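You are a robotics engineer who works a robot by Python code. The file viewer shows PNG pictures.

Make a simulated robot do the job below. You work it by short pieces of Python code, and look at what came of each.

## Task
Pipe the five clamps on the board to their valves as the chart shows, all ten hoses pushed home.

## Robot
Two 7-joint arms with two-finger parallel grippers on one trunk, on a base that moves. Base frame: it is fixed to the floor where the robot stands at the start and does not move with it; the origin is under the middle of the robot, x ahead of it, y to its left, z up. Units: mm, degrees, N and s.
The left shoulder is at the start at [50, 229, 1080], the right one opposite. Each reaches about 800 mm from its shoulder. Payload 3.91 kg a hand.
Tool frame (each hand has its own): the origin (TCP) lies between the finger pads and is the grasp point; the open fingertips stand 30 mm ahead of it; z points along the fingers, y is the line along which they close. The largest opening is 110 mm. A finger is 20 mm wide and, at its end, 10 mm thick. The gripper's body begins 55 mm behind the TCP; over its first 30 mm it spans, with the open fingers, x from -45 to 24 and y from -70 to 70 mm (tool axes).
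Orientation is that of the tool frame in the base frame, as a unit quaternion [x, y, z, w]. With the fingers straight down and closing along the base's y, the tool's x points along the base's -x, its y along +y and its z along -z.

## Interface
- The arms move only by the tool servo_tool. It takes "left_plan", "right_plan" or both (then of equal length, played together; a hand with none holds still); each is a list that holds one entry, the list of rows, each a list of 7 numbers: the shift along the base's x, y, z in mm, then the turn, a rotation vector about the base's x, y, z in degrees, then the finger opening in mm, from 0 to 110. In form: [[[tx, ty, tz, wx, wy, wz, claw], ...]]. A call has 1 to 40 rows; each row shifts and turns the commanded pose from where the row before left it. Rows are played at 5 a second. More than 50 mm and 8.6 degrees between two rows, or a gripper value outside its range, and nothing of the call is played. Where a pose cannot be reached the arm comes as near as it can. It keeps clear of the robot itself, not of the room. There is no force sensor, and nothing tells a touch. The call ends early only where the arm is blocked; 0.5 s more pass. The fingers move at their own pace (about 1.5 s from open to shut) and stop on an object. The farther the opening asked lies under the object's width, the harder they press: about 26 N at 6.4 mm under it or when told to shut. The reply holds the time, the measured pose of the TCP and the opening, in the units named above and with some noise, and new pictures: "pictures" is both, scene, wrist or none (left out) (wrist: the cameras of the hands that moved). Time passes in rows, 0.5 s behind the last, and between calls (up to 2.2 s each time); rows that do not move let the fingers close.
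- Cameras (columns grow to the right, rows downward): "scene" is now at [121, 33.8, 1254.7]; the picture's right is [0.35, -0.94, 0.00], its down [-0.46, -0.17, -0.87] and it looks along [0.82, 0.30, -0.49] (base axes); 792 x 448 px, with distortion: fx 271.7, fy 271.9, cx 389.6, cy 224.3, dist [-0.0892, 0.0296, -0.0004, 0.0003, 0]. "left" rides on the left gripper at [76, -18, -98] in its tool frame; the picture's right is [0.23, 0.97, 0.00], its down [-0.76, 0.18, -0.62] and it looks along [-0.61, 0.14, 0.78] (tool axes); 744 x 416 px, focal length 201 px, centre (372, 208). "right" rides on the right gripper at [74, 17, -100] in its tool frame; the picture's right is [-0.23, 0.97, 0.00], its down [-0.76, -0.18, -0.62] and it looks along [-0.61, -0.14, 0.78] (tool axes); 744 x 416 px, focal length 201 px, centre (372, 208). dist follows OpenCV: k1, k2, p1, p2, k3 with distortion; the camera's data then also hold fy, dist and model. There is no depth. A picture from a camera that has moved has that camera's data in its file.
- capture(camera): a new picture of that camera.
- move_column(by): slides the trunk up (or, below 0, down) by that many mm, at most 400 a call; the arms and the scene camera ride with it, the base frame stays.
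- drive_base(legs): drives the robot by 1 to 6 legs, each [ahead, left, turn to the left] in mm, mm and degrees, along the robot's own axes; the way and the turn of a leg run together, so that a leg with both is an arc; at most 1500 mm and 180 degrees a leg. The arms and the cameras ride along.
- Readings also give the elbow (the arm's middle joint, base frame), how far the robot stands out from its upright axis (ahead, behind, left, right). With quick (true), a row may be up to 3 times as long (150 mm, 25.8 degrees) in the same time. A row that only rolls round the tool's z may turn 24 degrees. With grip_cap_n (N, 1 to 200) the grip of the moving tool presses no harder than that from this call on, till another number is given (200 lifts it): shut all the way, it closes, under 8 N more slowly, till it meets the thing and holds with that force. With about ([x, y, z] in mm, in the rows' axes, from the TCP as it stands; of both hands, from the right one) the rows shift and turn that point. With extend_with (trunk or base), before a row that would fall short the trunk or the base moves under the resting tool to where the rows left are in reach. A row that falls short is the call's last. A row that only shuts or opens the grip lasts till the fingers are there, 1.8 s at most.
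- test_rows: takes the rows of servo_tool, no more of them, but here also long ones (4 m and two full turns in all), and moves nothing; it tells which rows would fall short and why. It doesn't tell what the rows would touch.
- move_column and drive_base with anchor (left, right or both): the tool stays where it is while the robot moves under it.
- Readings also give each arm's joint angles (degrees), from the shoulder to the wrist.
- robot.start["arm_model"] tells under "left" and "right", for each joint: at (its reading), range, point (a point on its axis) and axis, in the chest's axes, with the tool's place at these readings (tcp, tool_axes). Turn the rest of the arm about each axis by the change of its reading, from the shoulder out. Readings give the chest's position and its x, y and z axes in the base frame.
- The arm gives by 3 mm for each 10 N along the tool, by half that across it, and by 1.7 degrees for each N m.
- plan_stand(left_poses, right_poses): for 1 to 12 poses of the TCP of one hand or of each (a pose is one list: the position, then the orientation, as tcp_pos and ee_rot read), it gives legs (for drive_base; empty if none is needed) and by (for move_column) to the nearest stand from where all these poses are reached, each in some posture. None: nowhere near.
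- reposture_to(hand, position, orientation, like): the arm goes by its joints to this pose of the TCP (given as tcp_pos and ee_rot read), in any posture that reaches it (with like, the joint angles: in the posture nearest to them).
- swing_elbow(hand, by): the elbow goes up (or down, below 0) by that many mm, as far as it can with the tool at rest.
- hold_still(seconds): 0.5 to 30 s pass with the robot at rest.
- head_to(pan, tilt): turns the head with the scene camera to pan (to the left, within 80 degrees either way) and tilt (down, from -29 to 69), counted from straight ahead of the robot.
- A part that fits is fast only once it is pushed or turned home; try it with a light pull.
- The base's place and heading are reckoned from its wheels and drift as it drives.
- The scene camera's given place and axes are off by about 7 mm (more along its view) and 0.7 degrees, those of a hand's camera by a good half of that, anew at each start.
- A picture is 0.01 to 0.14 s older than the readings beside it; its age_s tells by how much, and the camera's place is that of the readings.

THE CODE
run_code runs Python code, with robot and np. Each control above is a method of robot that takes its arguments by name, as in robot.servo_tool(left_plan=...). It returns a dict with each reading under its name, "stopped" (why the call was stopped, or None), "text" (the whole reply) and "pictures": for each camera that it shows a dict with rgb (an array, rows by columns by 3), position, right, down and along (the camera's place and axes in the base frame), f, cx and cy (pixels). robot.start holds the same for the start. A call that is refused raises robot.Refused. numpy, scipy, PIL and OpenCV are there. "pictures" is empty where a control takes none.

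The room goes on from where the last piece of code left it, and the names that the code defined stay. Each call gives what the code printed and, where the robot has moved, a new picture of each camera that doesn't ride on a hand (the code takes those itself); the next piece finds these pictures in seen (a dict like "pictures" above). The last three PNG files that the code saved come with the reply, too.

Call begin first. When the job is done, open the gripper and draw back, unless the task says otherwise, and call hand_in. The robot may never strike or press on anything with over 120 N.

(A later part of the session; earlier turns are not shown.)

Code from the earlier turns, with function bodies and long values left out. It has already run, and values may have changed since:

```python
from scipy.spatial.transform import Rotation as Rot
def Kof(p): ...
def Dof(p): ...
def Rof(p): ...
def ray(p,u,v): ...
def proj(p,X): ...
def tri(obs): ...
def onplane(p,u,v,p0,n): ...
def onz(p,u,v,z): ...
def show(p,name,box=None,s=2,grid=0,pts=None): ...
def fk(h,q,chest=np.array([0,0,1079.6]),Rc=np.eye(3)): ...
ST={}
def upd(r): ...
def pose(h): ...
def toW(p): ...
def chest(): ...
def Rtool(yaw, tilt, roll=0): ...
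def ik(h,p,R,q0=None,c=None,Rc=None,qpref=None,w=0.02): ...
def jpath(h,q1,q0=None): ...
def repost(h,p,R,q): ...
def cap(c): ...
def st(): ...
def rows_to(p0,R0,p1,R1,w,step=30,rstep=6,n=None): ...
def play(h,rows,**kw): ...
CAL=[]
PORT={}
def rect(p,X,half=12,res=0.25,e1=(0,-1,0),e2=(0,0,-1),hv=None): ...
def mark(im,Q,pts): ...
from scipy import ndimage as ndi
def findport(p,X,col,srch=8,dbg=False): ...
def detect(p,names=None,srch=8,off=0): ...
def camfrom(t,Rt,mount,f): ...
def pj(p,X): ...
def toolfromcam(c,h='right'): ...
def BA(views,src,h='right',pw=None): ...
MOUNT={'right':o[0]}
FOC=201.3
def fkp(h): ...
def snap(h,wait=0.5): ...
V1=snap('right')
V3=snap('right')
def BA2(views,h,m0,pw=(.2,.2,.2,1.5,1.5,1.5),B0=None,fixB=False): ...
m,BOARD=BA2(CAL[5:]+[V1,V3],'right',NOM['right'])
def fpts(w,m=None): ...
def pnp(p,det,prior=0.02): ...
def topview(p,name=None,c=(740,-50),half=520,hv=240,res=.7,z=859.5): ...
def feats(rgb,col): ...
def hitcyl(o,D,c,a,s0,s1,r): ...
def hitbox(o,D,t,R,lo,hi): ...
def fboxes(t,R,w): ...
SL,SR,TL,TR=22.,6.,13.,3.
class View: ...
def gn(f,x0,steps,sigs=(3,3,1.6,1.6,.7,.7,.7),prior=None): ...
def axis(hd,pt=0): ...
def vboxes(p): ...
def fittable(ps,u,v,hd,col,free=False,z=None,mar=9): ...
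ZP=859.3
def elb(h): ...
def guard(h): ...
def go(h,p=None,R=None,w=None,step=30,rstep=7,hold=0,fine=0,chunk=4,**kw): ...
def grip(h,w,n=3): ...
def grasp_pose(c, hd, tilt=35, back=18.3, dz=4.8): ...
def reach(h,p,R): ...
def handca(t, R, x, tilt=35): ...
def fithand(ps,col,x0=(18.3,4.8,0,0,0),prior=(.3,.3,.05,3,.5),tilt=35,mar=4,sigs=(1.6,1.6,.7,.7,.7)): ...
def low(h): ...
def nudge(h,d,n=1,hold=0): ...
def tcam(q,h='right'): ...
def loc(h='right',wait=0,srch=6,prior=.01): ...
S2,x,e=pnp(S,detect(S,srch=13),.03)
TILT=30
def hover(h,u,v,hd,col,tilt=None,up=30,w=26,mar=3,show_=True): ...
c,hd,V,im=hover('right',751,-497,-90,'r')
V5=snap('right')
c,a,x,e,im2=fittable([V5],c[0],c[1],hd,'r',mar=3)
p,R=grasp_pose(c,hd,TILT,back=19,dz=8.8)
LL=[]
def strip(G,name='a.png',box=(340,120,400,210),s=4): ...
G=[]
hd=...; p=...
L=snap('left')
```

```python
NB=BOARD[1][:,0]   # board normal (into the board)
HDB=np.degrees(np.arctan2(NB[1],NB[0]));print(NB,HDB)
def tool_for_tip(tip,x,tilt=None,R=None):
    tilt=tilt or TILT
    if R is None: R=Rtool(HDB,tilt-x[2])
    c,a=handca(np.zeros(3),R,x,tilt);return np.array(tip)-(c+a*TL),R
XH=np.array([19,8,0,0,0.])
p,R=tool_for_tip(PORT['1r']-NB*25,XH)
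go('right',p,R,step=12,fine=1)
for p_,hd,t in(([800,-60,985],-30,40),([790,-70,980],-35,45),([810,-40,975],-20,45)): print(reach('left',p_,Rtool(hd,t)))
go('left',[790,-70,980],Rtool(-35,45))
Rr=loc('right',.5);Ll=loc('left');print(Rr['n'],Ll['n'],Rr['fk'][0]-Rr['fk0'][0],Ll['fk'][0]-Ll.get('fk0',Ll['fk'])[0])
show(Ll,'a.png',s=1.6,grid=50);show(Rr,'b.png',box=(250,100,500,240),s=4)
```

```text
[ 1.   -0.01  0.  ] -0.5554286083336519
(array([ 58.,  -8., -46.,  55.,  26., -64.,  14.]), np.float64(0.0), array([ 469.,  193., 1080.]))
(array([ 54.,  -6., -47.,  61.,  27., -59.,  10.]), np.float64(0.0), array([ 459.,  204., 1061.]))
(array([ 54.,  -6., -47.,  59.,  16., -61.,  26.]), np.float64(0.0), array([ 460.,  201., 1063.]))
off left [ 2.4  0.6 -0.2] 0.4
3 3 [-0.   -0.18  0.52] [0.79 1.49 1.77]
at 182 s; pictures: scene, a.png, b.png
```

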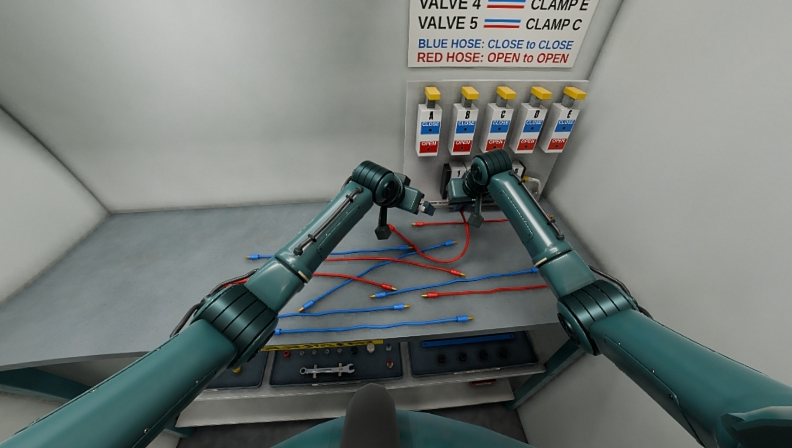

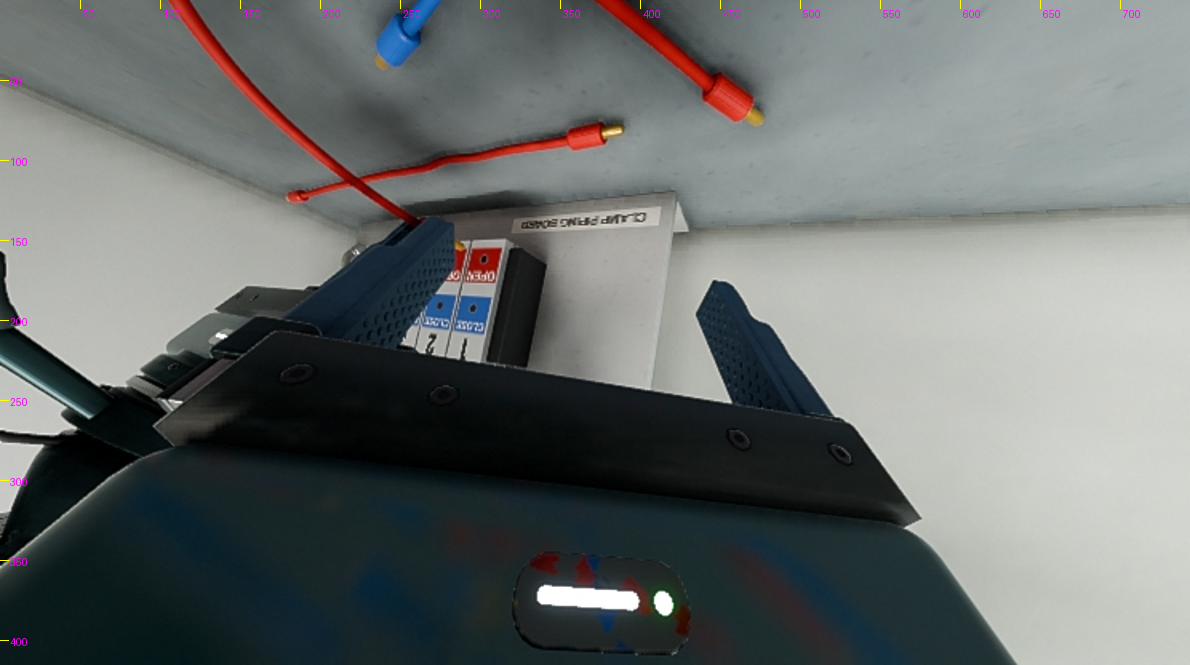

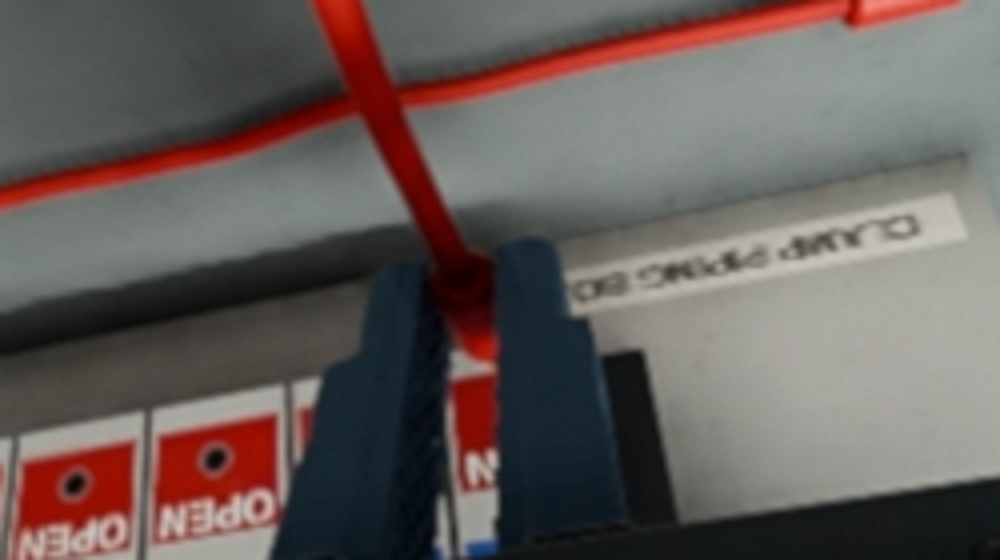

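```python
go('left',[740,10,1010],Rtool(-10,45))
go('right',[735,-205,990],Rtool(HDB,TILT),step=12)
t,R=fkp('right');c,a=handca(t,R,XH,TILT)
pl=np.array([765,-40,1000.]);Rl=Rtool(0,42)
print(pj(camfrom(pl,Rl,MOUNT['left'],FOC),[c+a*13,c-a*22]),reach('left',pl,Rl))
go('left',pl,Rl)
Rr=loc('right',.5);Ll=loc('left');print(Rr['n'],Ll['n'],Rr['fk'][0]-Rr.get('fk0',Rr['fk'])[0],Ll['fk'][0]-Ll.get('fk0',Ll['fk'])[0])
show(Ll,'a.png',s=1.6,grid=50)
x,e,im=fithand([Rr,Ll],'r',XH,tilt=TILT,prior=(.1,.1,.03,1,.3));print(x,e);show(im,'b.png',s=1.5)
```

```text
off left [-1.5  2.4  0.3] 0.5
off right [-1.1 -0.8  3.1] 0.3
[[ 69.37  85.3 ]
 [-52.54  14.76]] (array([ 57.,  -7., -56.,  68.,   9., -81.,  54.]), np.float64(0.0), array([ 465.,  196., 1072.]))
off left [-0.7 -1.7  0.9] 0.5
4 10 [-0.34 -0.04 -0.82] [0.23 0.8  0.84]
[24.41  5.56  2.18 -0.31 -1.71] 1252.7195153297766
at 187 s; pictures: scene, a.png, b.png
```

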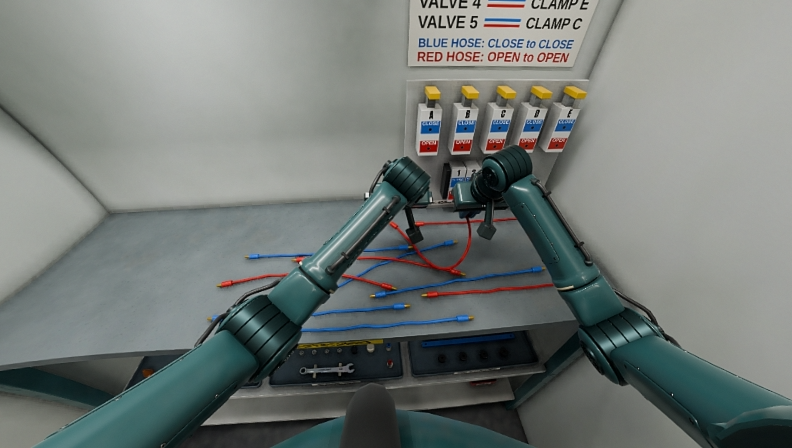

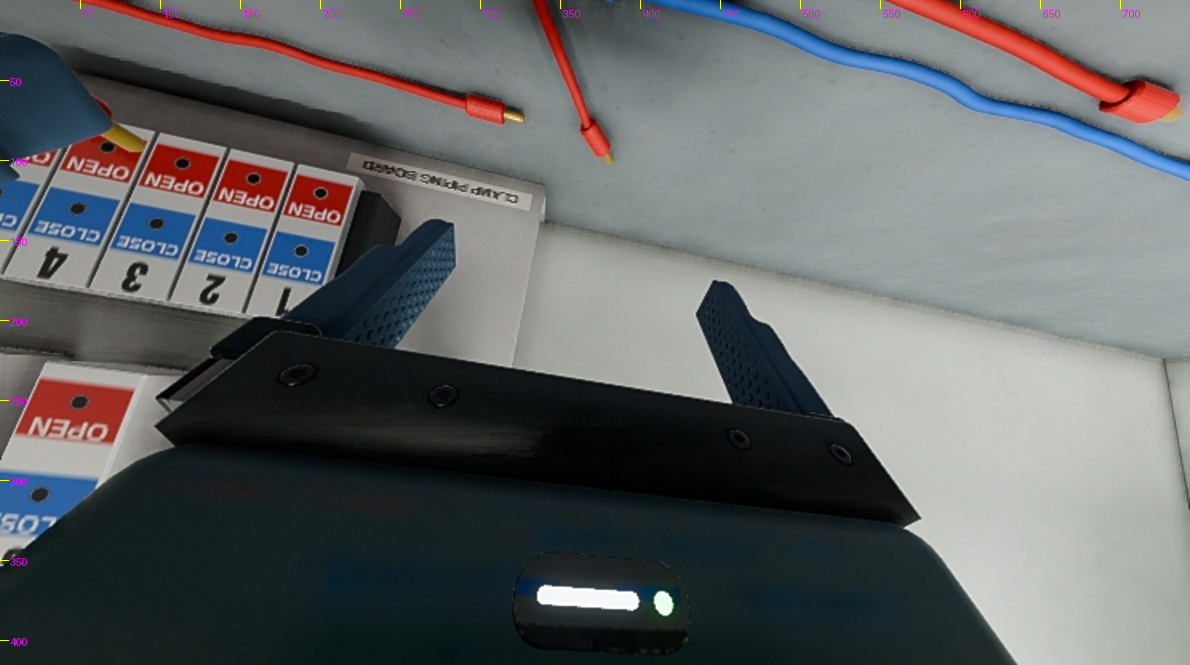

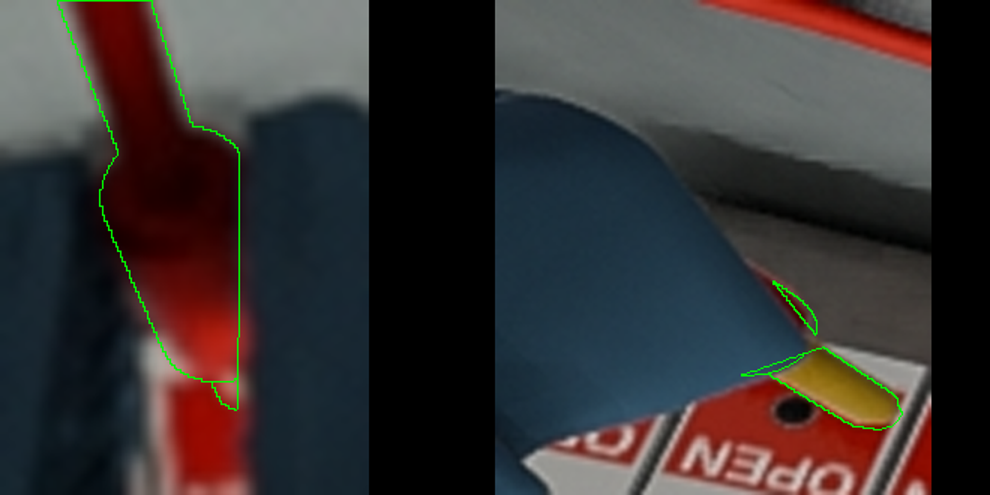

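```python
vs=[]
for v in(CAL[1],CAL[2],CAL[4],V1,V3):
    q=pnp(v,detect(v),.005)[0];q.pop('fk',None);vs.append(q)
q=dict(Ll);q.pop('fk');vs.append(q)
c,a,x,e,im=fittable(vs,844.5,-108,90,'r',mar=1,free=True,z=858);print(c,x,e)
c,a,x,e,im2=fittable(vs[:4],842,-512,-90,'r',mar=1,free=True,z=858);print(c,x,e)
show(np.hstack([im,im2]),'a.png',s=.48)
t,R=Rr['fk'];w=Rr['w']
pts=proj(Ll,[t+R@np.array([x,y,z]) for x in(-10,10) for y in(w/2,w/2+10) for z in(30,8)])
show(Ll,'b.png',box=(0,0,130,130),s=6,pts=pts)
```

```text
[ 845.24 -108.38  857.73] [ 845.35 -119.38   90.57  857.5     1.19] 117.85051194330099
[ 842.34 -517.69  858.44] [ 843.26 -506.77  -94.81  857.54    4.7 ] 85.91567317994726
at 187 s; pictures: a.png, b.png
```

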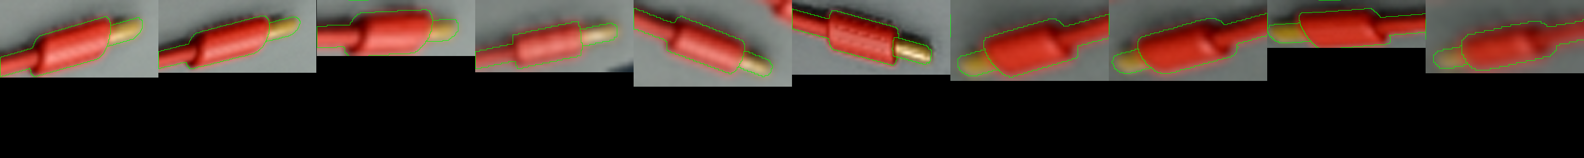

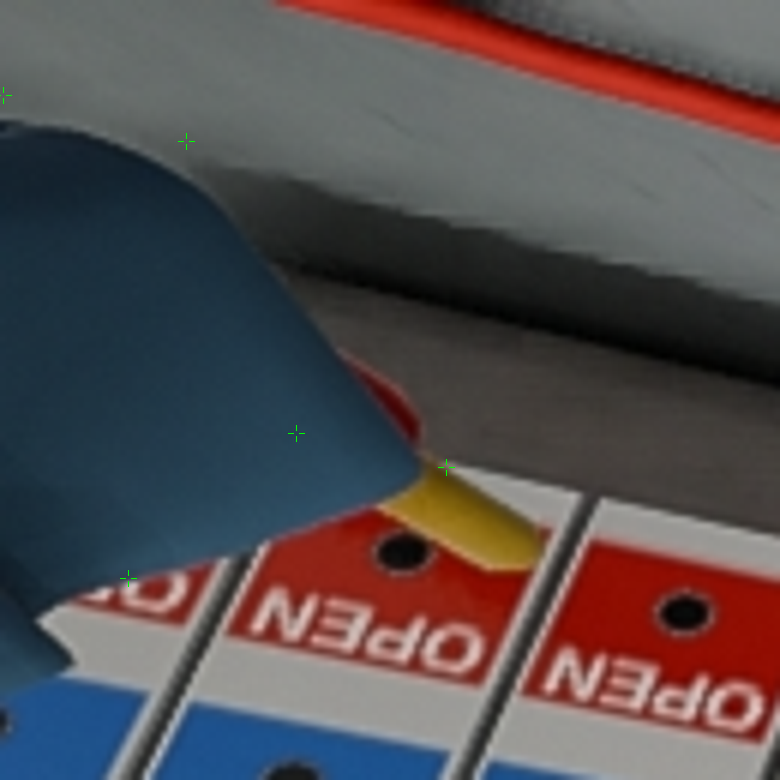

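```python
ZP=857.3
def fboxes(t,R,w):
    o=[]
    for s in(-1,1):
        for y0,y1,z0,z1 in((w/2+.9,w/2+9.5,-55,28.8),(w/2+.9,w/2+15,-55,8)):
            o.append((t,R,[-9.5,min(s*y0,s*y1),z0],[9.,max(s*y0,s*y1),z1]))
    o.append((t,R,[-45,-70,-85],[24,70,-55]));return o
def fithand(ps,col,x0,prior=(.3,.3,.05,3,.5),tilt=None,mar=3,sigs=(1.6,1.6,.7,.7,.7),chan=None):
    tilt=tilt or TILT
    t,R=ps[0]['fk'];bx=fboxes(t,R,ps[0]['w'])
    Vs=[View(p,*handca(t,R,x0,tilt),col,bx+(vboxes(p) if i else []),mar,ss=4) for i,p in enumerate(ps)]
    chan=chan or [(1,1)]+[(0,1)]*(len(ps)-1)
    x,e=gn(lambda x,sg:np.concatenate([(V.res(*handca(t,R,x,tilt),sg).reshape(-1,2)*ch).ravel() for V,ch in zip(Vs,chan)]),x0,[.3,.2,1,.2,1],sigs=sigs,prior=prior)
    return x,e,np.hstack([V.pic(*handca(t,R,x,tilt)) for V in Vs])
def tipof(x): return np.array([x[0]+13,x[1]+29*np.sin(np.radians(x[2])),x[3]+29*np.sin(np.radians(x[4]))])
Rn=dict(Rr);Rn['rgb']=G[0]['rgb']
x,e,im=fithand([Rn,Ll],'r',[23,6.1,1,0,0],prior=(.1,.1,.03,1,.2));print(x,e,tipof(x))
x2,e,im2=fithand([Rn],'r',[22.3,6.3,0,0,0],prior=(1,1,.03,1,.2));print(x2,e,tipof(x2))
show(np.hstack([im,im2]),'a.png',s=1.3)
```

```text
[23.87  6.39  1.    0.51 -1.54] 65.56845432652851 [36.87  6.9  -0.27]
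[23.2   6.87 -7.13  0.38 -3.58] 29.702884974138176 [36.2   3.27 -1.43]
at 187 s; pictures: a.png
```

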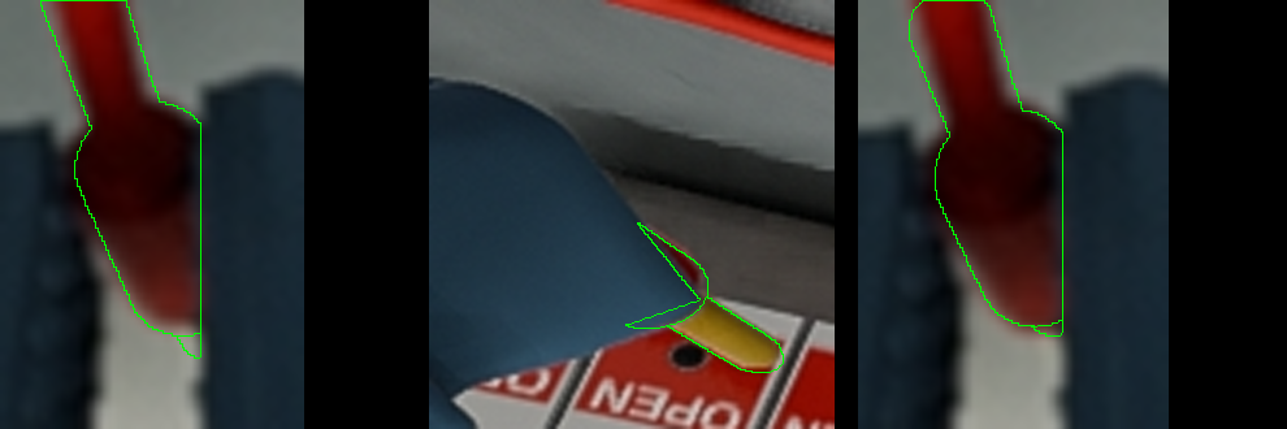

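```python
XH=np.array([23.9,6.4,1.0,0.3,-1.0])
def tipnow(q,x):
    c,a=handca(*q['fk'],x,TILT);return c+a*TL,a
def align(port,x,gap,it=3,tol=.35,R=None):
    for i in range(it+1):
        q=loc('right');tip,a=tipnow(q,x);e=PORT[port]-NB*gap-tip
        if np.hypot(e[1],e[2])<tol and abs(e[0])<1 or i==it: break
        if np.linalg.norm(e)>8: raise Exception('far %s'%e)
        nudge('right',e,hold=1)
    print('align',port,'err',e.round(2),'n',q['n'],'axis',a.round(3),'it',i);return q
p,R=tool_for_tip(PORT['1r']-NB*12,XH)
go('right',p,R,step=12,fine=1)
q=align('1r',XH,4)
Ll=loc('left');tip,a=tipnow(q,XH)
def side(Ll,X,s=7,hw=(50,32),pts=None):
    u,v=proj(Ll,X)[0];return np.array(show(Ll,None,box=(int(u)-hw[0],int(v)-hw[1],int(u)+hw[0],int(v)+hw[1]),s=s,pts=pts))[::-1,::-1]
show(side(Ll,PORT['1r']-NB*8,pts=proj(Ll,[tip,PORT['1r']])),'a.png',s=1);strip([q],'b.png',box=(320,130,420,220),s=5)
```

```text
align 1r err [0.6  0.26 0.27] n 3 axis [ 1.   -0.03 -0.  ] it 3
at 192 s; pictures: scene, a.png, b.png
```

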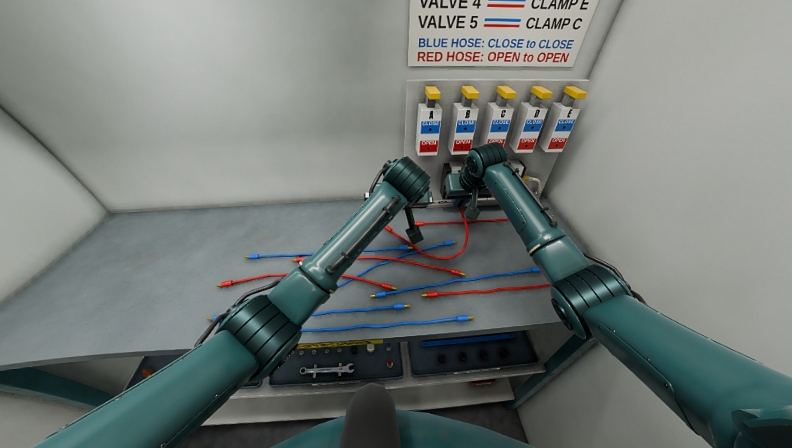

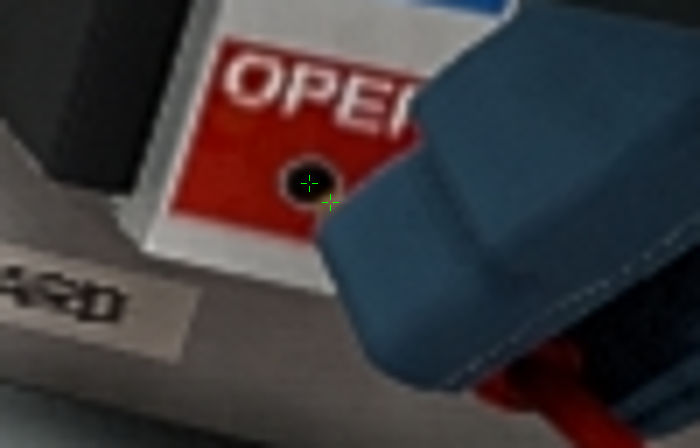

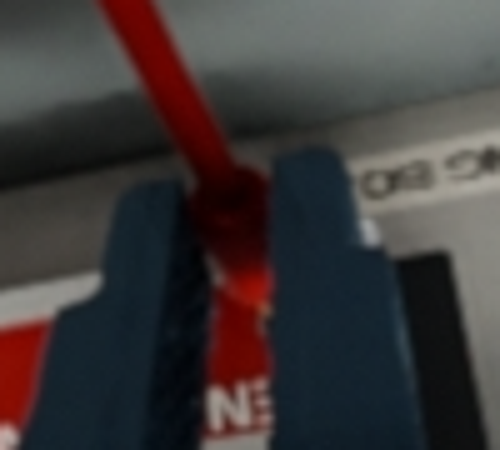

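```python
G=[q]
for i in range(5):
    nudge('right',NB*3,hold=1);q=loc('right');G.append(q);print(i,(tipnow(q,XH)[0]-PORT['1r']).round(1),q['w'],q['n'])
strip(G)
```

```text
0 [-1.7  0.8 -0.3] 11.6 3
1 [ 2.2  0.1 -1.3] 11.6 3
2 [ 4.5 -0.5 -1. ] 11.6 3
3 [ 6.4 -0.3 -0.8] 11.6 3
4 [ 8.7 -0.5 -1. ] 11.6 4
at 196 s; pictures: scene, a.png
```

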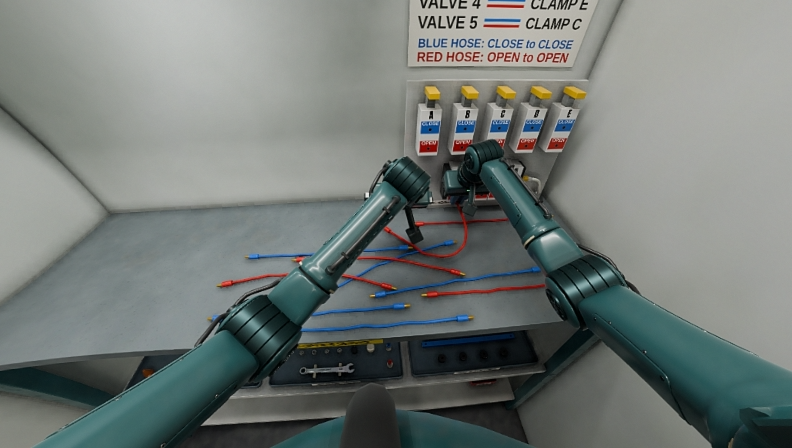

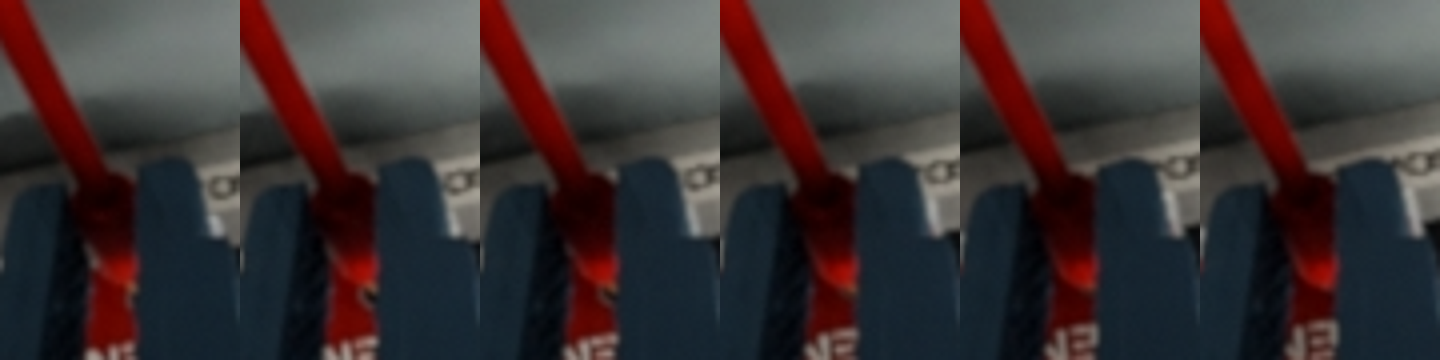

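```python
G=[q]
for i in range(4):
    nudge('right',NB*2.2+([0,.3,.7] if i==0 else 0),hold=1);q=loc('right');G.append(q);print(i,(tipnow(q,XH)[0]-PORT['1r']).round(1),(q['fk0'][0]-q['fk'][0]).round(1),q['w'],q['n'])
strip(G)
```

```text
0 [ 9.3 -0.4 -0.8] [0.8 0.6 0.6] 11.6 4
1 [10.4 -0.5 -0.9] [-0.4 -0.6  0.3] 11.6 4
2 [14.5 -0.7 -1.1] [-0.6 -0.3  0.5] 11.6 4
3 [14.5 -0.7 -1. ] [-0.1 -0.   1.4] 11.6 4
at 199 s; pictures: scene, a.png
```

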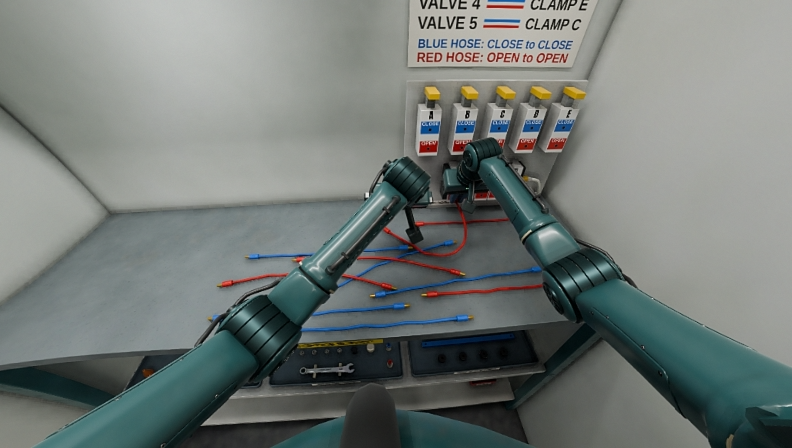

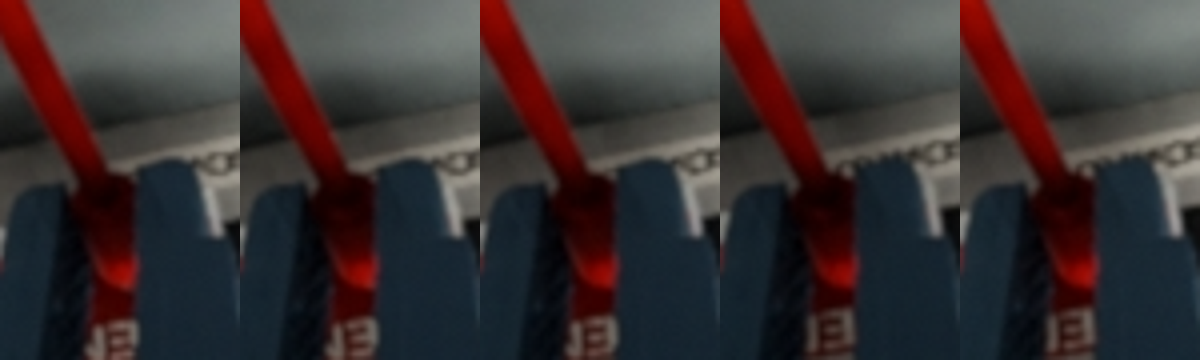

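```python
G=[q]
for d in(-4.5,-1.5,-1.0,2.5):
    nudge('right',NB*d,hold=1);q=loc('right');G.append(q);print(d,(tipnow(q,XH)[0]-PORT['1r']).round(1),q['w'],q['n'])
grip('right',24);q=loc('right');G.append(q);print((tipnow(q,XH)[0]-PORT['1r']).round(1))
strip(G)
nudge('right',[-22,0,32],3);nudge('right',[-30,-20,40],3)
Ll=loc('left',.5);q=loc('right')
def fitseat(ps,port,size=330):
    Vs=[View(p,PORT[port],NB,port[1],[],6) for p in ps]
    return np.hstack([V.pic(PORT[port],NB,size)[::-1,::-1] for V in Vs])
show(np.hstack([side(Ll,PORT['1r']-NB*10,s=8,hw=(35,25)),fitseat([Ll,q],'1r',400)]),'b.png',s=1)
```

```text
-4.5 [14.7 -0.8 -1.1] 11.6 4
-1.5 [14.4 -0.7 -0.9] 11.6 4
-1.0 [14.4 -0.6 -0.9] 11.6 4
2.5 [14.3 -0.6 -0.9] 11.6 4
[16.9  0.4 -1. ]
at 204 s; pictures: scene, a.png, b.png
```

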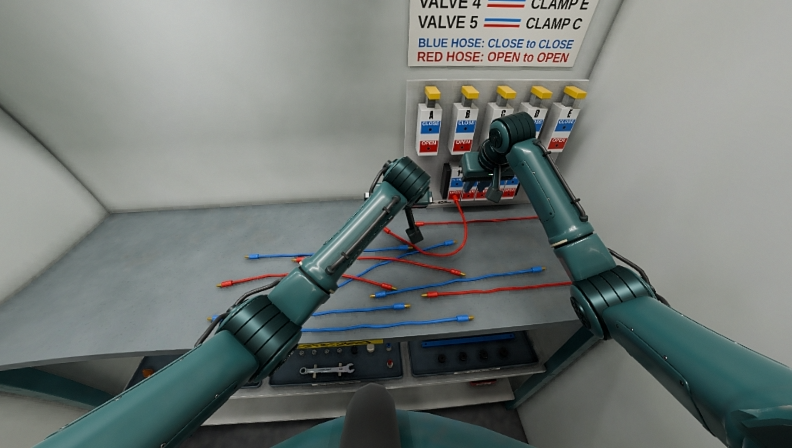

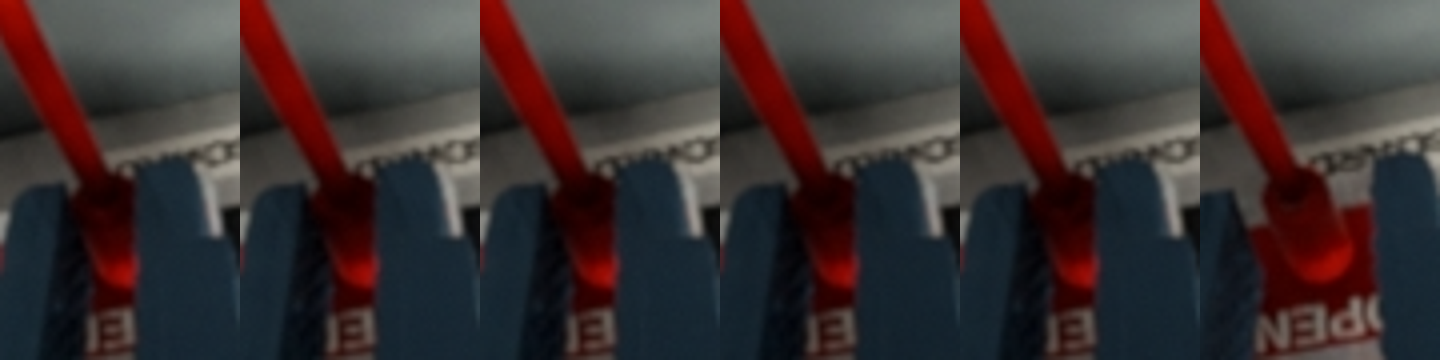

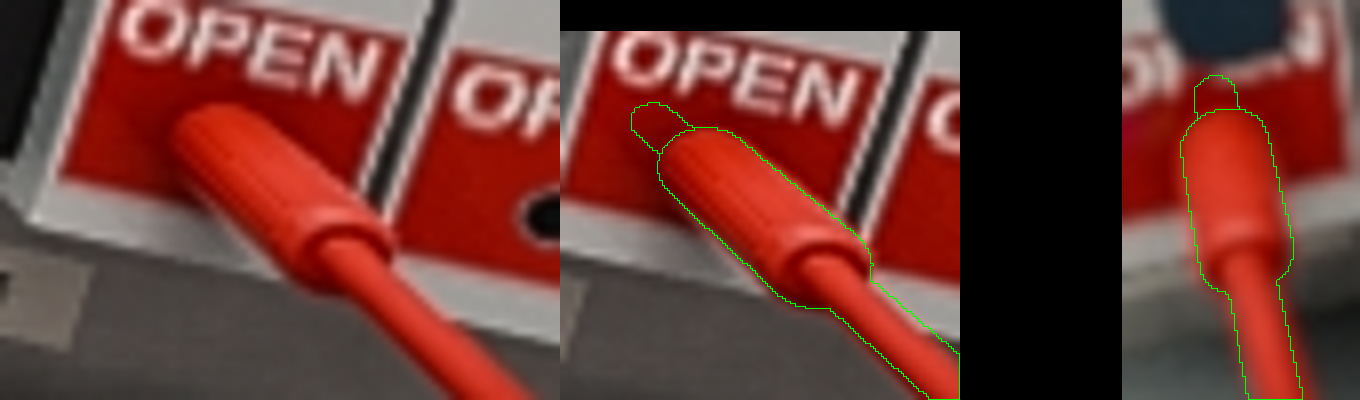

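```python
def park_left(): go('left',[650,260,1130],Rtool(0,50))
def park_right():
    p,R=fkp('right')
    if p[2]<1040: go('right',[min(p[0],740),p[1],1060],None)
    go('right',[640,-300,1180],Rtool(-20,50))
def overview(name='a.png',c=(720,-100),half=470,hv=230,res=.75):
    global S2,SOFF
    S=cap('scene');d=detect(S,srch=13)
    if len(d)>=8:
        S2,x,e=pnp(S,d,.03);SOFF=x
    else:
        R=Rot.from_rotvec(SOFF[3:]/200).as_matrix()@Rof(S);S2=dict(S);S2.update(position=S['position']+SOFF[:3],right=R[:,0],down=R[:,1],along=R[:,2])
    return topview(S2,name,c=c,half=half,hv=hv,res=res,z=ZP)
SOFF=np.array([4.3,3.3,-3.3,1,1.42,-1.55])
go('left',[700,60,1060],Rtool(0,45));park_left();park_right();st();overview()
```

```text
off left [1.  1.8 2.1] 0.3
off right [2.5 0.5 2. ] 0.4
left [ 650.7  260.6 1128.7] z [ 0.77  0.   -0.64] w 109.9 q [34.5, 27.7, -13.3, 128.3, 22.9, -103.9, 27.2] elb [ 375.  389. 1013.]
right [ 642.2 -299.9 1183.2] z [ 0.72 -0.26 -0.65] w 23.5 q [44.5, 38.1, -13.6, 126.6, 23.5, -115.6, 40.8] elb [ 395. -396. 1067.]
t 211.6 out [527.0, 295.0, 435.0, 488.0] base [140.7, 63.9, 17.7] chest [ 155.6   15.7 1229.9]
at 212 s; pictures: scene, a.png
```

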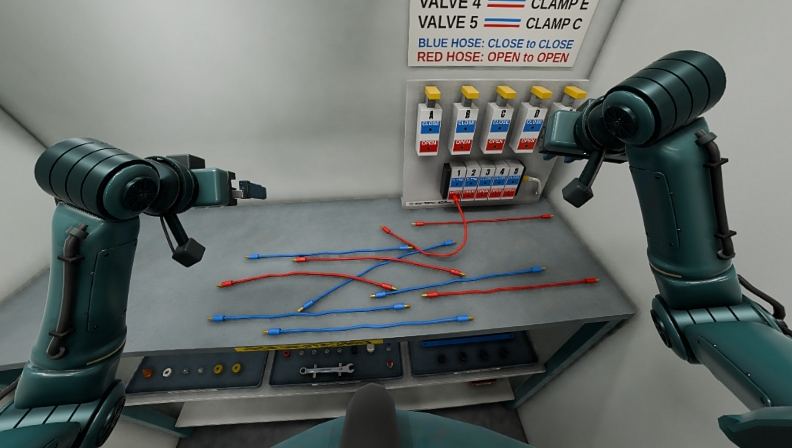

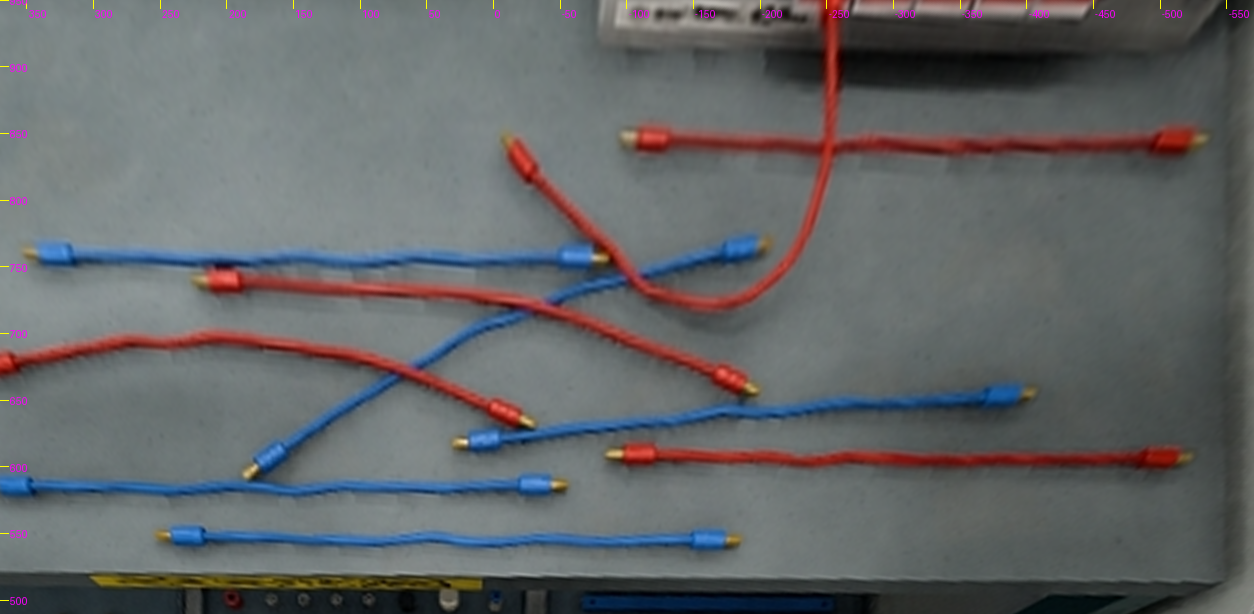

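```python
def camrays(h,uu,vv):
    m=MOUNT[h];n=np.stack([(uu-371.5)/FOC,(vv-207.5)/FOC,np.ones_like(uu)],-1);return m[0],n.reshape(-1,3)@m[1].T
def sleeve_hit(o,D,c,a):
    t=hitcyl(o,D,c,a,-21,-1,5.9)
    for s0,s1,r in((-21.7,-.3,5.6),(-22,0,5.)): t=np.minimum(t,hitcyl(o,D,c,a,s0,s1,r))
    return t<1e8
VV=np.arange(150,205,.04)
def medge(x,col_u):
    o,D=camrays('right',np.full_like(VV,col_u),VV);c,a=handca(np.zeros(3),np.eye(3),x,TILT);h=sleeve_hit(o,D,c,a)
    return (VV[h].min(),VV[h].max()) if h.any() else (np.nan,np.nan)
def iedge(ch,u,v0,sg,rng=3.5):
    vv=np.arange(v0-rng-3,v0+rng+3,.1);pr=ndi.map_coordinates(ch,[vv,np.full_like(vv,u)],order=3)
    g=np.gradient(ndi.gaussian_filter1d(pr,4))*sg;g[:30]=-1;g[-30:]=-1;i=g.argmax()
    lo,hi=pr[i-22],pr[min(i+22,len(pr)-1)];seg=(pr[i-22:i+23]-lo)/(hi-lo+1e-9)
    return vv[i+22]-np.clip(seg,0,1).sum()*.1+.05,(hi-lo)*sg
def inhand(q,col,x0,pr=(1.,1.2,5.),uf=(368,369,370),ur=(370,371),verbose=True):
    ch=q['rgb'][...,2 if col=='r' else 0].astype(float);x0=np.array(x0,float)
    F=[(u,*iedge(ch,u,medge(x0,u)[1],1,4.5)) for u in uf];Rr_=[(u,*iedge(ch,u,medge(x0,u)[0],-1)) for u in ur]
    wt=lambda c:np.clip((c-10)/30,0.02,1)
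    def f(y):
        x=np.r_[y,x0[3:]]
        return np.r_[[(medge(x,u)[1]-v)*wt(c)/.3 for u,v,c in F],[(medge(x,u)[0]-v)*wt(c)/.45 for u,v,c in Rr_],(y-x0[:3])/np.array(pr)]
    y=x0[:3].copy()
    for it in range(4):
        r0=f(y);J=np.stack([(f(y+d)-f(y-d))/(2*d.sum()) for d in np.diag([.5,.4,1.5])],1);y=y-np.linalg.lstsq(J,r0,rcond=None)[0]
    x=np.r_[y,x0[3:]]
    if verbose: print('inhand',x.round(1),'tip',tipof(x).round(1),'F',[(round(v,1),round(c)) for u,v,c in F],'R',[(round(v,1),round(c)) for u,v,c in Rr_],'res',np.abs(f(y)[:-3]).max().round(1))
    return x
def handpic(q,x,s=7):
    box=(348,150,388,202);im=np.array(show(q,None,box=box,s=s))
    uu,vv=np.meshgrid(box[0]+(np.arange(im.shape[1])+.5)/s-.5,box[1]+(np.arange(im.shape[0])+.5)/s-.5)
    o,D=camrays('right',uu,vv);L=sleeve_hit(o,D,*handca(np.zeros(3),np.eye(3),x,TILT)).reshape(uu.shape)
    e=(L!=np.roll(L,1,0))|(L!=np.roll(L,1,1));im=(255*(im/255.)**.7).astype(np.uint8);im[e]=(0,255,0);return im
x=inhand(Rn,'r',[22.4,7.4,0,.4,0],pr=(2,.4,6));x2=inhand(Rr,'r',[22.4,7.4,0,.4,0],pr=(2,.4,6))
show(np.hstack([handpic(Rn,x),handpic(Rr,x2)]),'a.png',s=1)
for hd in(-60,-70,-79): print(hd,reach('right',*grasp_pose([763,-196,ZP],hd,30)))
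```

```text
inhand [21.4  7.3  0.8  0.4  0. ] tip [34.4  7.7  0.4] F [(np.float64(189.3), 96), (np.float64(189.7), 106), (np.float64(189.8), 108)] R [(np.float64(163.3), 118), (np.float64(163.8), 116)] res 0.2
inhand [20.9  7.3 -4.3  0.4  0. ] tip [33.9  5.1  0.4] F [(np.float64(187.6), 34), (np.float64(187.3), 10), (np.float64(187.4), 9)] R [(np.float64(163.2), 88), (np.float64(163.7), 85)] res 0.2
-60 (array([ 47.,   8., -41.,  63.,   3., -97.,  88.]), np.float64(0.0), array([ 442., -241., 1028.]))
-70 (array([ 50.,   5., -41.,  55.,   3., -98.,  96.]), np.float64(0.0), array([ 456., -223., 1043.]))
-79 (array([ 54.,   2., -41.,  45.,   4., -99., 104.]), np.float64(0.0), array([ 468., -206., 1060.]))
at 212 s; pictures: a.png
```

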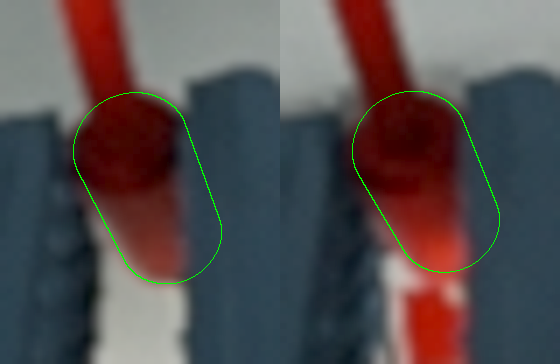

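```python
ZLOW=849.7
def inhand(q,col,x0,pr=(1.5,.5,5.),uf=(368,369,370),ur=(370,371),verbose=True):
    ch=q['rgb'][...,2 if col=='r' else 0].astype(float);x0=np.array(x0,float)
    F=[(u,*iedge(ch,u,medge(x0,u)[1],1,4.5)) for u in uf];Rr_=[(u,*iedge(ch,u,medge(x0,u)[0],-1)) for u in ur]
    wt=lambda c:np.clip((c-22)/20,0.0,1)
    def f(y):
        x=np.r_[y,x0[3:]]
        return np.r_[[(medge(x,u)[1]-v)*wt(c)/.3 for u,v,c in F],[(medge(x,u)[0]-v)*wt(c)/.45 for u,v,c in Rr_],(y-x0[:3])/np.array(pr)]
    y=x0[:3].copy()
    for it in range(4):
        r0=f(y);J=np.stack([(f(y+d)-f(y-d))/(2*d.sum()) for d in np.diag([.5,.4,1.5])],1);y=y-np.linalg.lstsq(J,r0,rcond=None)[0]
    x=np.r_[y,x0[3:]]
    if verbose: print('inhand',x[:3].round(1),'tip',tipof(x).round(1),'F',' '.join('%.1f/%d'%(v,c) for u,v,c in F),'R',' '.join('%.1f/%d'%(v,c) for u,v,c in Rr_),'res',np.abs(f(y)[:-3]).max().round(1))
    return x
def over(h,u,v,hd,col,hhd=None,up=30,w=26,tilt=None,mar=2):
    tilt=tilt or TILT;hhd=hd if hhd is None else hhd
    p,R=grasp_pose([u,v,ZP],hhd,tilt);print('reach',reach(h,p,R))
    p0,R0=fkp(h)
    if np.linalg.norm(p0[:2]-p[:2])>40 or Rot.from_matrix(R0@R.T).magnitude()>.3:
        if p0[2]<985: go(h,[p0[0],p0[1],990])
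        go(h,[p[0],p[1],990],R,w=w)
    go(h,p+[0,0,up],R,w=w,step=20)
    V=snap(h);c,a,x,e,im=fittable([V],u,v,hd,col,mar=mar+4);c,a,x,e,im=fittable([V],c[0],c[1],x[2],col,mar=mar)
    print('fit',c.round(1),round(x[2],1),round(e))
    global OV;OV=dict(c=c,hd=x[2],col=col,h=h,tilt=tilt,V=V)
    full=np.array(show(V,None,box=(240,50,500,215),s=2))
    show(np.hstack([im,full]),'a.png',s=1)
def take(hhd=None,back=19.5,lift=25,w=None,refit=True):
    global XH
    h=OV['h'];c=OV['c'];hd=OV['hd'];col=OV['col'];tilt=OV['tilt'];hhd=hd if hhd is None else hhd
    def gp(c,hd):
        piv=c-axis(hd)*16;return grasp_pose(piv+axis(hhd)*16,hhd,tilt,back=back,dz=ZP-ZLOW)
    p,R=gp(c,hd);go(h,p+[0,0,15],R,step=12,w=w)
    if refit:
        V=snap(h);c2,a,x,e,im=fittable([V],c[0],c[1],hd,col,mar=2);print('refit',c2.round(1),round(x[2],1),round(e))
        if np.linalg.norm(c2-c)<4: c=c2;hd=x[2]
    p,R=gp(c,hd);go(h,p+[0,0,5],R,step=6,fine=1);go(h,p,R,step=3,hold=1)
    print('low',low(h).round(1),'want',(p+R@[10,0,30]).round(1))
    g0=snap(h,0);wd=grip(h,0);g1=snap(h,0);nudge(h,[0,0,lift],4);g2=snap(h);print('w',wd,g2['w'])
    ims=[np.array(show(g,None,box=(335,140,405,205),s=5.6)) for g in(g0,g1)]
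    if h=='right' and g2['w']>9:
        XH=inhand(g2,col,[back,7.4,0,.4,0]);ims.append(handpic(g2,XH))
    else: ims.append(np.array(show(g2,None,box=(335,140,405,205),s=5.6)))
    show(np.hstack([i[:364] for i in ims]),'a.png',s=1)
over('right',764,-197,-79,'b')
```

```text
reach (array([ 54.,   1., -41.,  45.,   4., -98., 103.]), np.float64(0.0), array([ 468., -205., 1061.]))
off right [-1.4 -2.   0.6] 0.5
fit [ 764.7 -197.7  857.3] -78.8 24
at 217 s; pictures: scene, a.png
```

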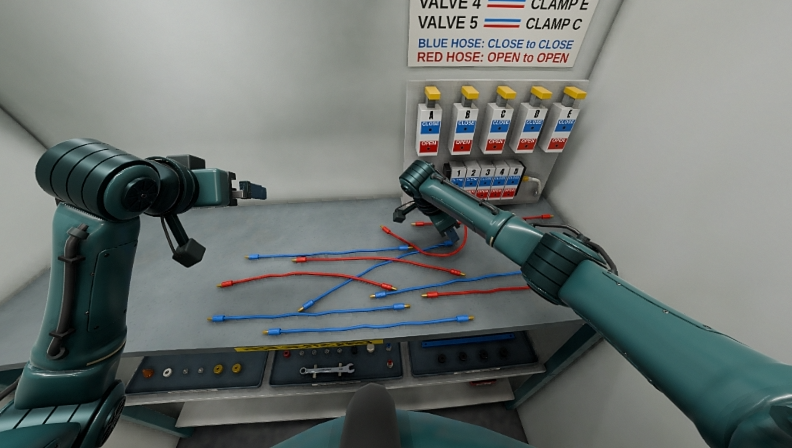

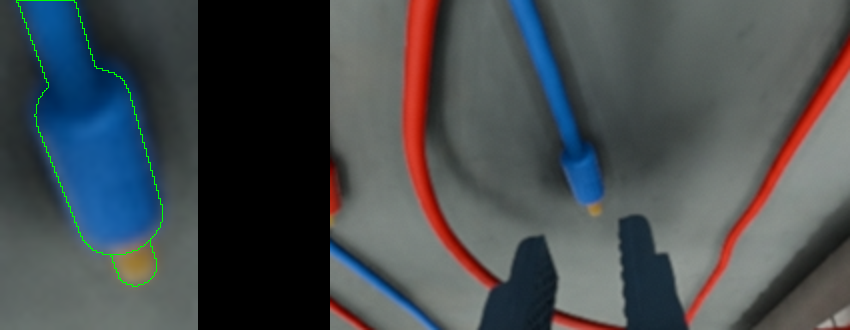

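```python
take(back=20.5)
```

```text
refit [ 764.4 -198.3  857.3] -79.9 97
low [ 760.  -178.9  851. ] want [ 760.7 -178.1  849.7]
w 11.5 11.5
inhand [16.8  6.7  1.4] tip [29.8  7.3  0.4] F 186.7/106 186.8/107 186.8/115 R 159.4/57 160.2/49 res 0.6
at 223 s; pictures: scene, a.png
```

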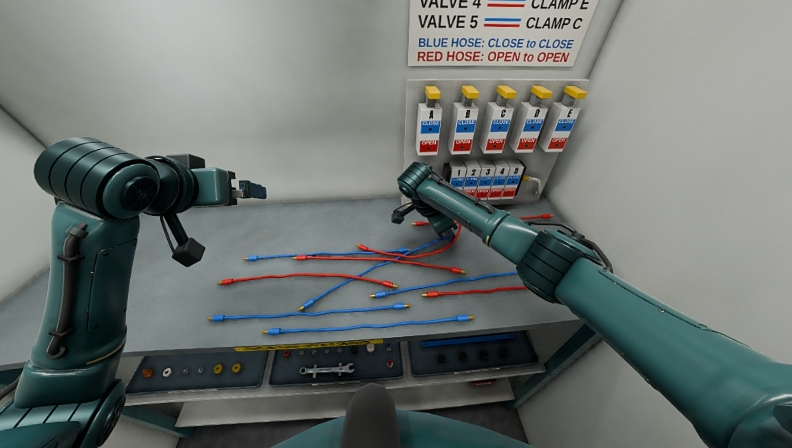

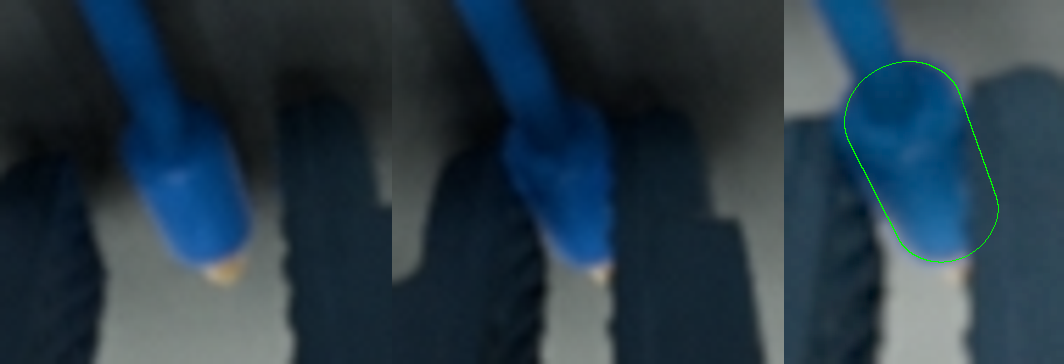

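```python
def carry(port,via=(),gap=60,zup=None):
    global XH
    col=port[1];p,R=tool_for_tip(PORT[port]-NB*gap,XH);p0,R0=fkp('right')
    zt=max(p[2],990) if zup is None else zup
    def mv(p,R):
        p0,R0=fkp('right');n=max(1,int(np.ceil(max(np.linalg.norm(p-p0)/90,Rot.from_matrix(R@R0.T).magnitude()/.6))))
        rv=Rot.from_matrix(R@R0.T).as_rotvec()
        for i in range(1,n+1):
            go('right',p0+(p-p0)*i/n,Rot.from_rotvec(rv*i/n).as_matrix()@R0,step=14,rstep=5);guard('right')
            if ST['right_width']<9: raise Exception('lost plug')
    if not via: mv(np.array([min(p0[0],p[0]),p0[1],max(min(zt,1010),p0[2])]),R0)
    for pv,hd in via: mv(np.array(pv,float),Rtool(hd,TILT))
    mv(p,R)
    q=loc('right',.5);XH=inhand(q,col,[XH[0],XH[1],XH[2],.4,0],pr=(1.,.6,8.));print('n',q['n'])
    show(np.hstack([handpic(q,XH),np.array(show(q,None,box=(250,80,500,262),s=2))]),'a.png',s=1)
carry('1b')
```

```text
inhand [16.6  6.6  1.4] tip [29.6  7.3  0.4] F 186.7/137 186.5/126 186.4/121 R 159.5/64 160.1/46 res 1.1
n 5
at 232 s; pictures: scene, a.png
```

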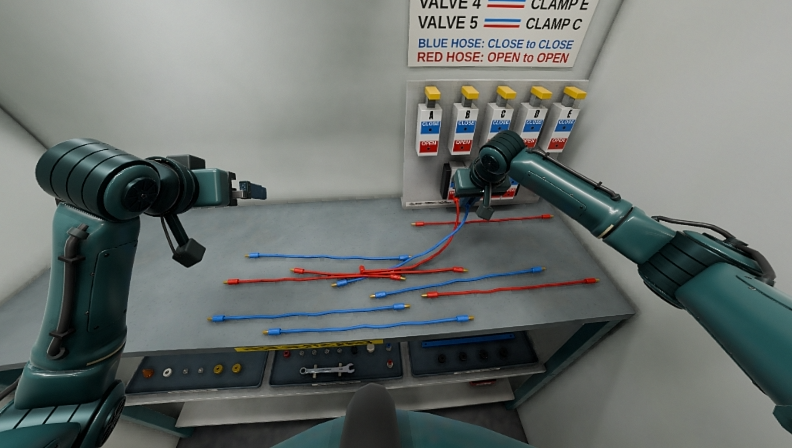

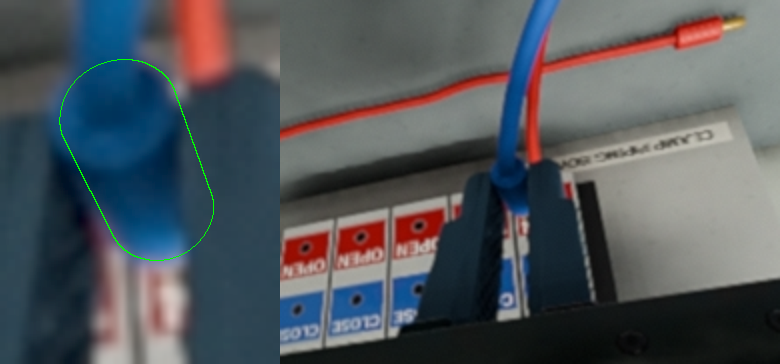

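```python
def depth(q,port): return tipnow(q,XH)[0]-PORT[port]
def approach(port,gap=3.5,off=(0,0)):
    p,R=tool_for_tip(PORT[port]-NB*13,XH);go('right',p,R,step=12)
    for i in range(5):
        q=loc('right')
        if q['n']<3: raise Exception('few ports')
        e=-NB*gap+[0,off[0],off[1]]-depth(q,port)
        if np.hypot(e[1],e[2])<.5 and abs(e[0])<1.2 or i==4: break
        if np.linalg.norm(e[1:])>7: raise Exception('far %s'%e)
        nudge('right',e*(1 if i==0 else .8),hold=1)
    print('align',port,'err',e.round(2),'n',q['n'],'it',i);return q
def push(port,q,maxlag=7.5):
    G=[q];d=depth(q,port);cmd=d[0];log=[];ok=False
    for i in range(14):
        s=3. if d[0]<7.5 else 2.
        corr=np.array([0,-d[1],-d[2]])*(.5 if d[0]<0 else 0)
        nudge('right',NB*s+corr,hold=1);cmd+=s;q=loc('right');d0=d;d=depth(q,port);G.append(q);log.append('%.1f>%.1f(%.1f,%.1f)'%(cmd,*d))
        if d[0]<4.5 and cmd-d[0]>3.8: log.append('BLOCKED at mouth');break
        if d[0]>11.3 and d[0]-d0[0]<.7 and cmd-d[0]>3: ok=True;break
        if cmd-d[0]>maxlag or d[0]>17.5: log.append('LIMIT');break
    print(' '.join(log));global LAG;LAG=cmd-d[0]
    idx=np.unique(np.linspace(0,len(G)-1,6).round().astype(int));strip([G[i] for i in idx],box=(345,145,395,210),s=4)
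    return ok
q=approach('1b');ok=push('1b',q);print(ok,LAG)
```

```text
align 1b err [-0.23  0.29 -0.47] n 8 it 4
-0.3>-0.7(1.1,0.1) 2.7>1.7(0.1,0.2) 5.7>3.2(0.1,0.1) 8.7>5.8(0.1,0.1) 11.7>6.9(0.1,0.2) 14.7>10.1(0.1,0.1) 16.7>12.1(0.1,0.1) 18.7>12.2(0.1,0.1)
True 6.551311654914457
at 240 s; pictures: scene, a.png
```

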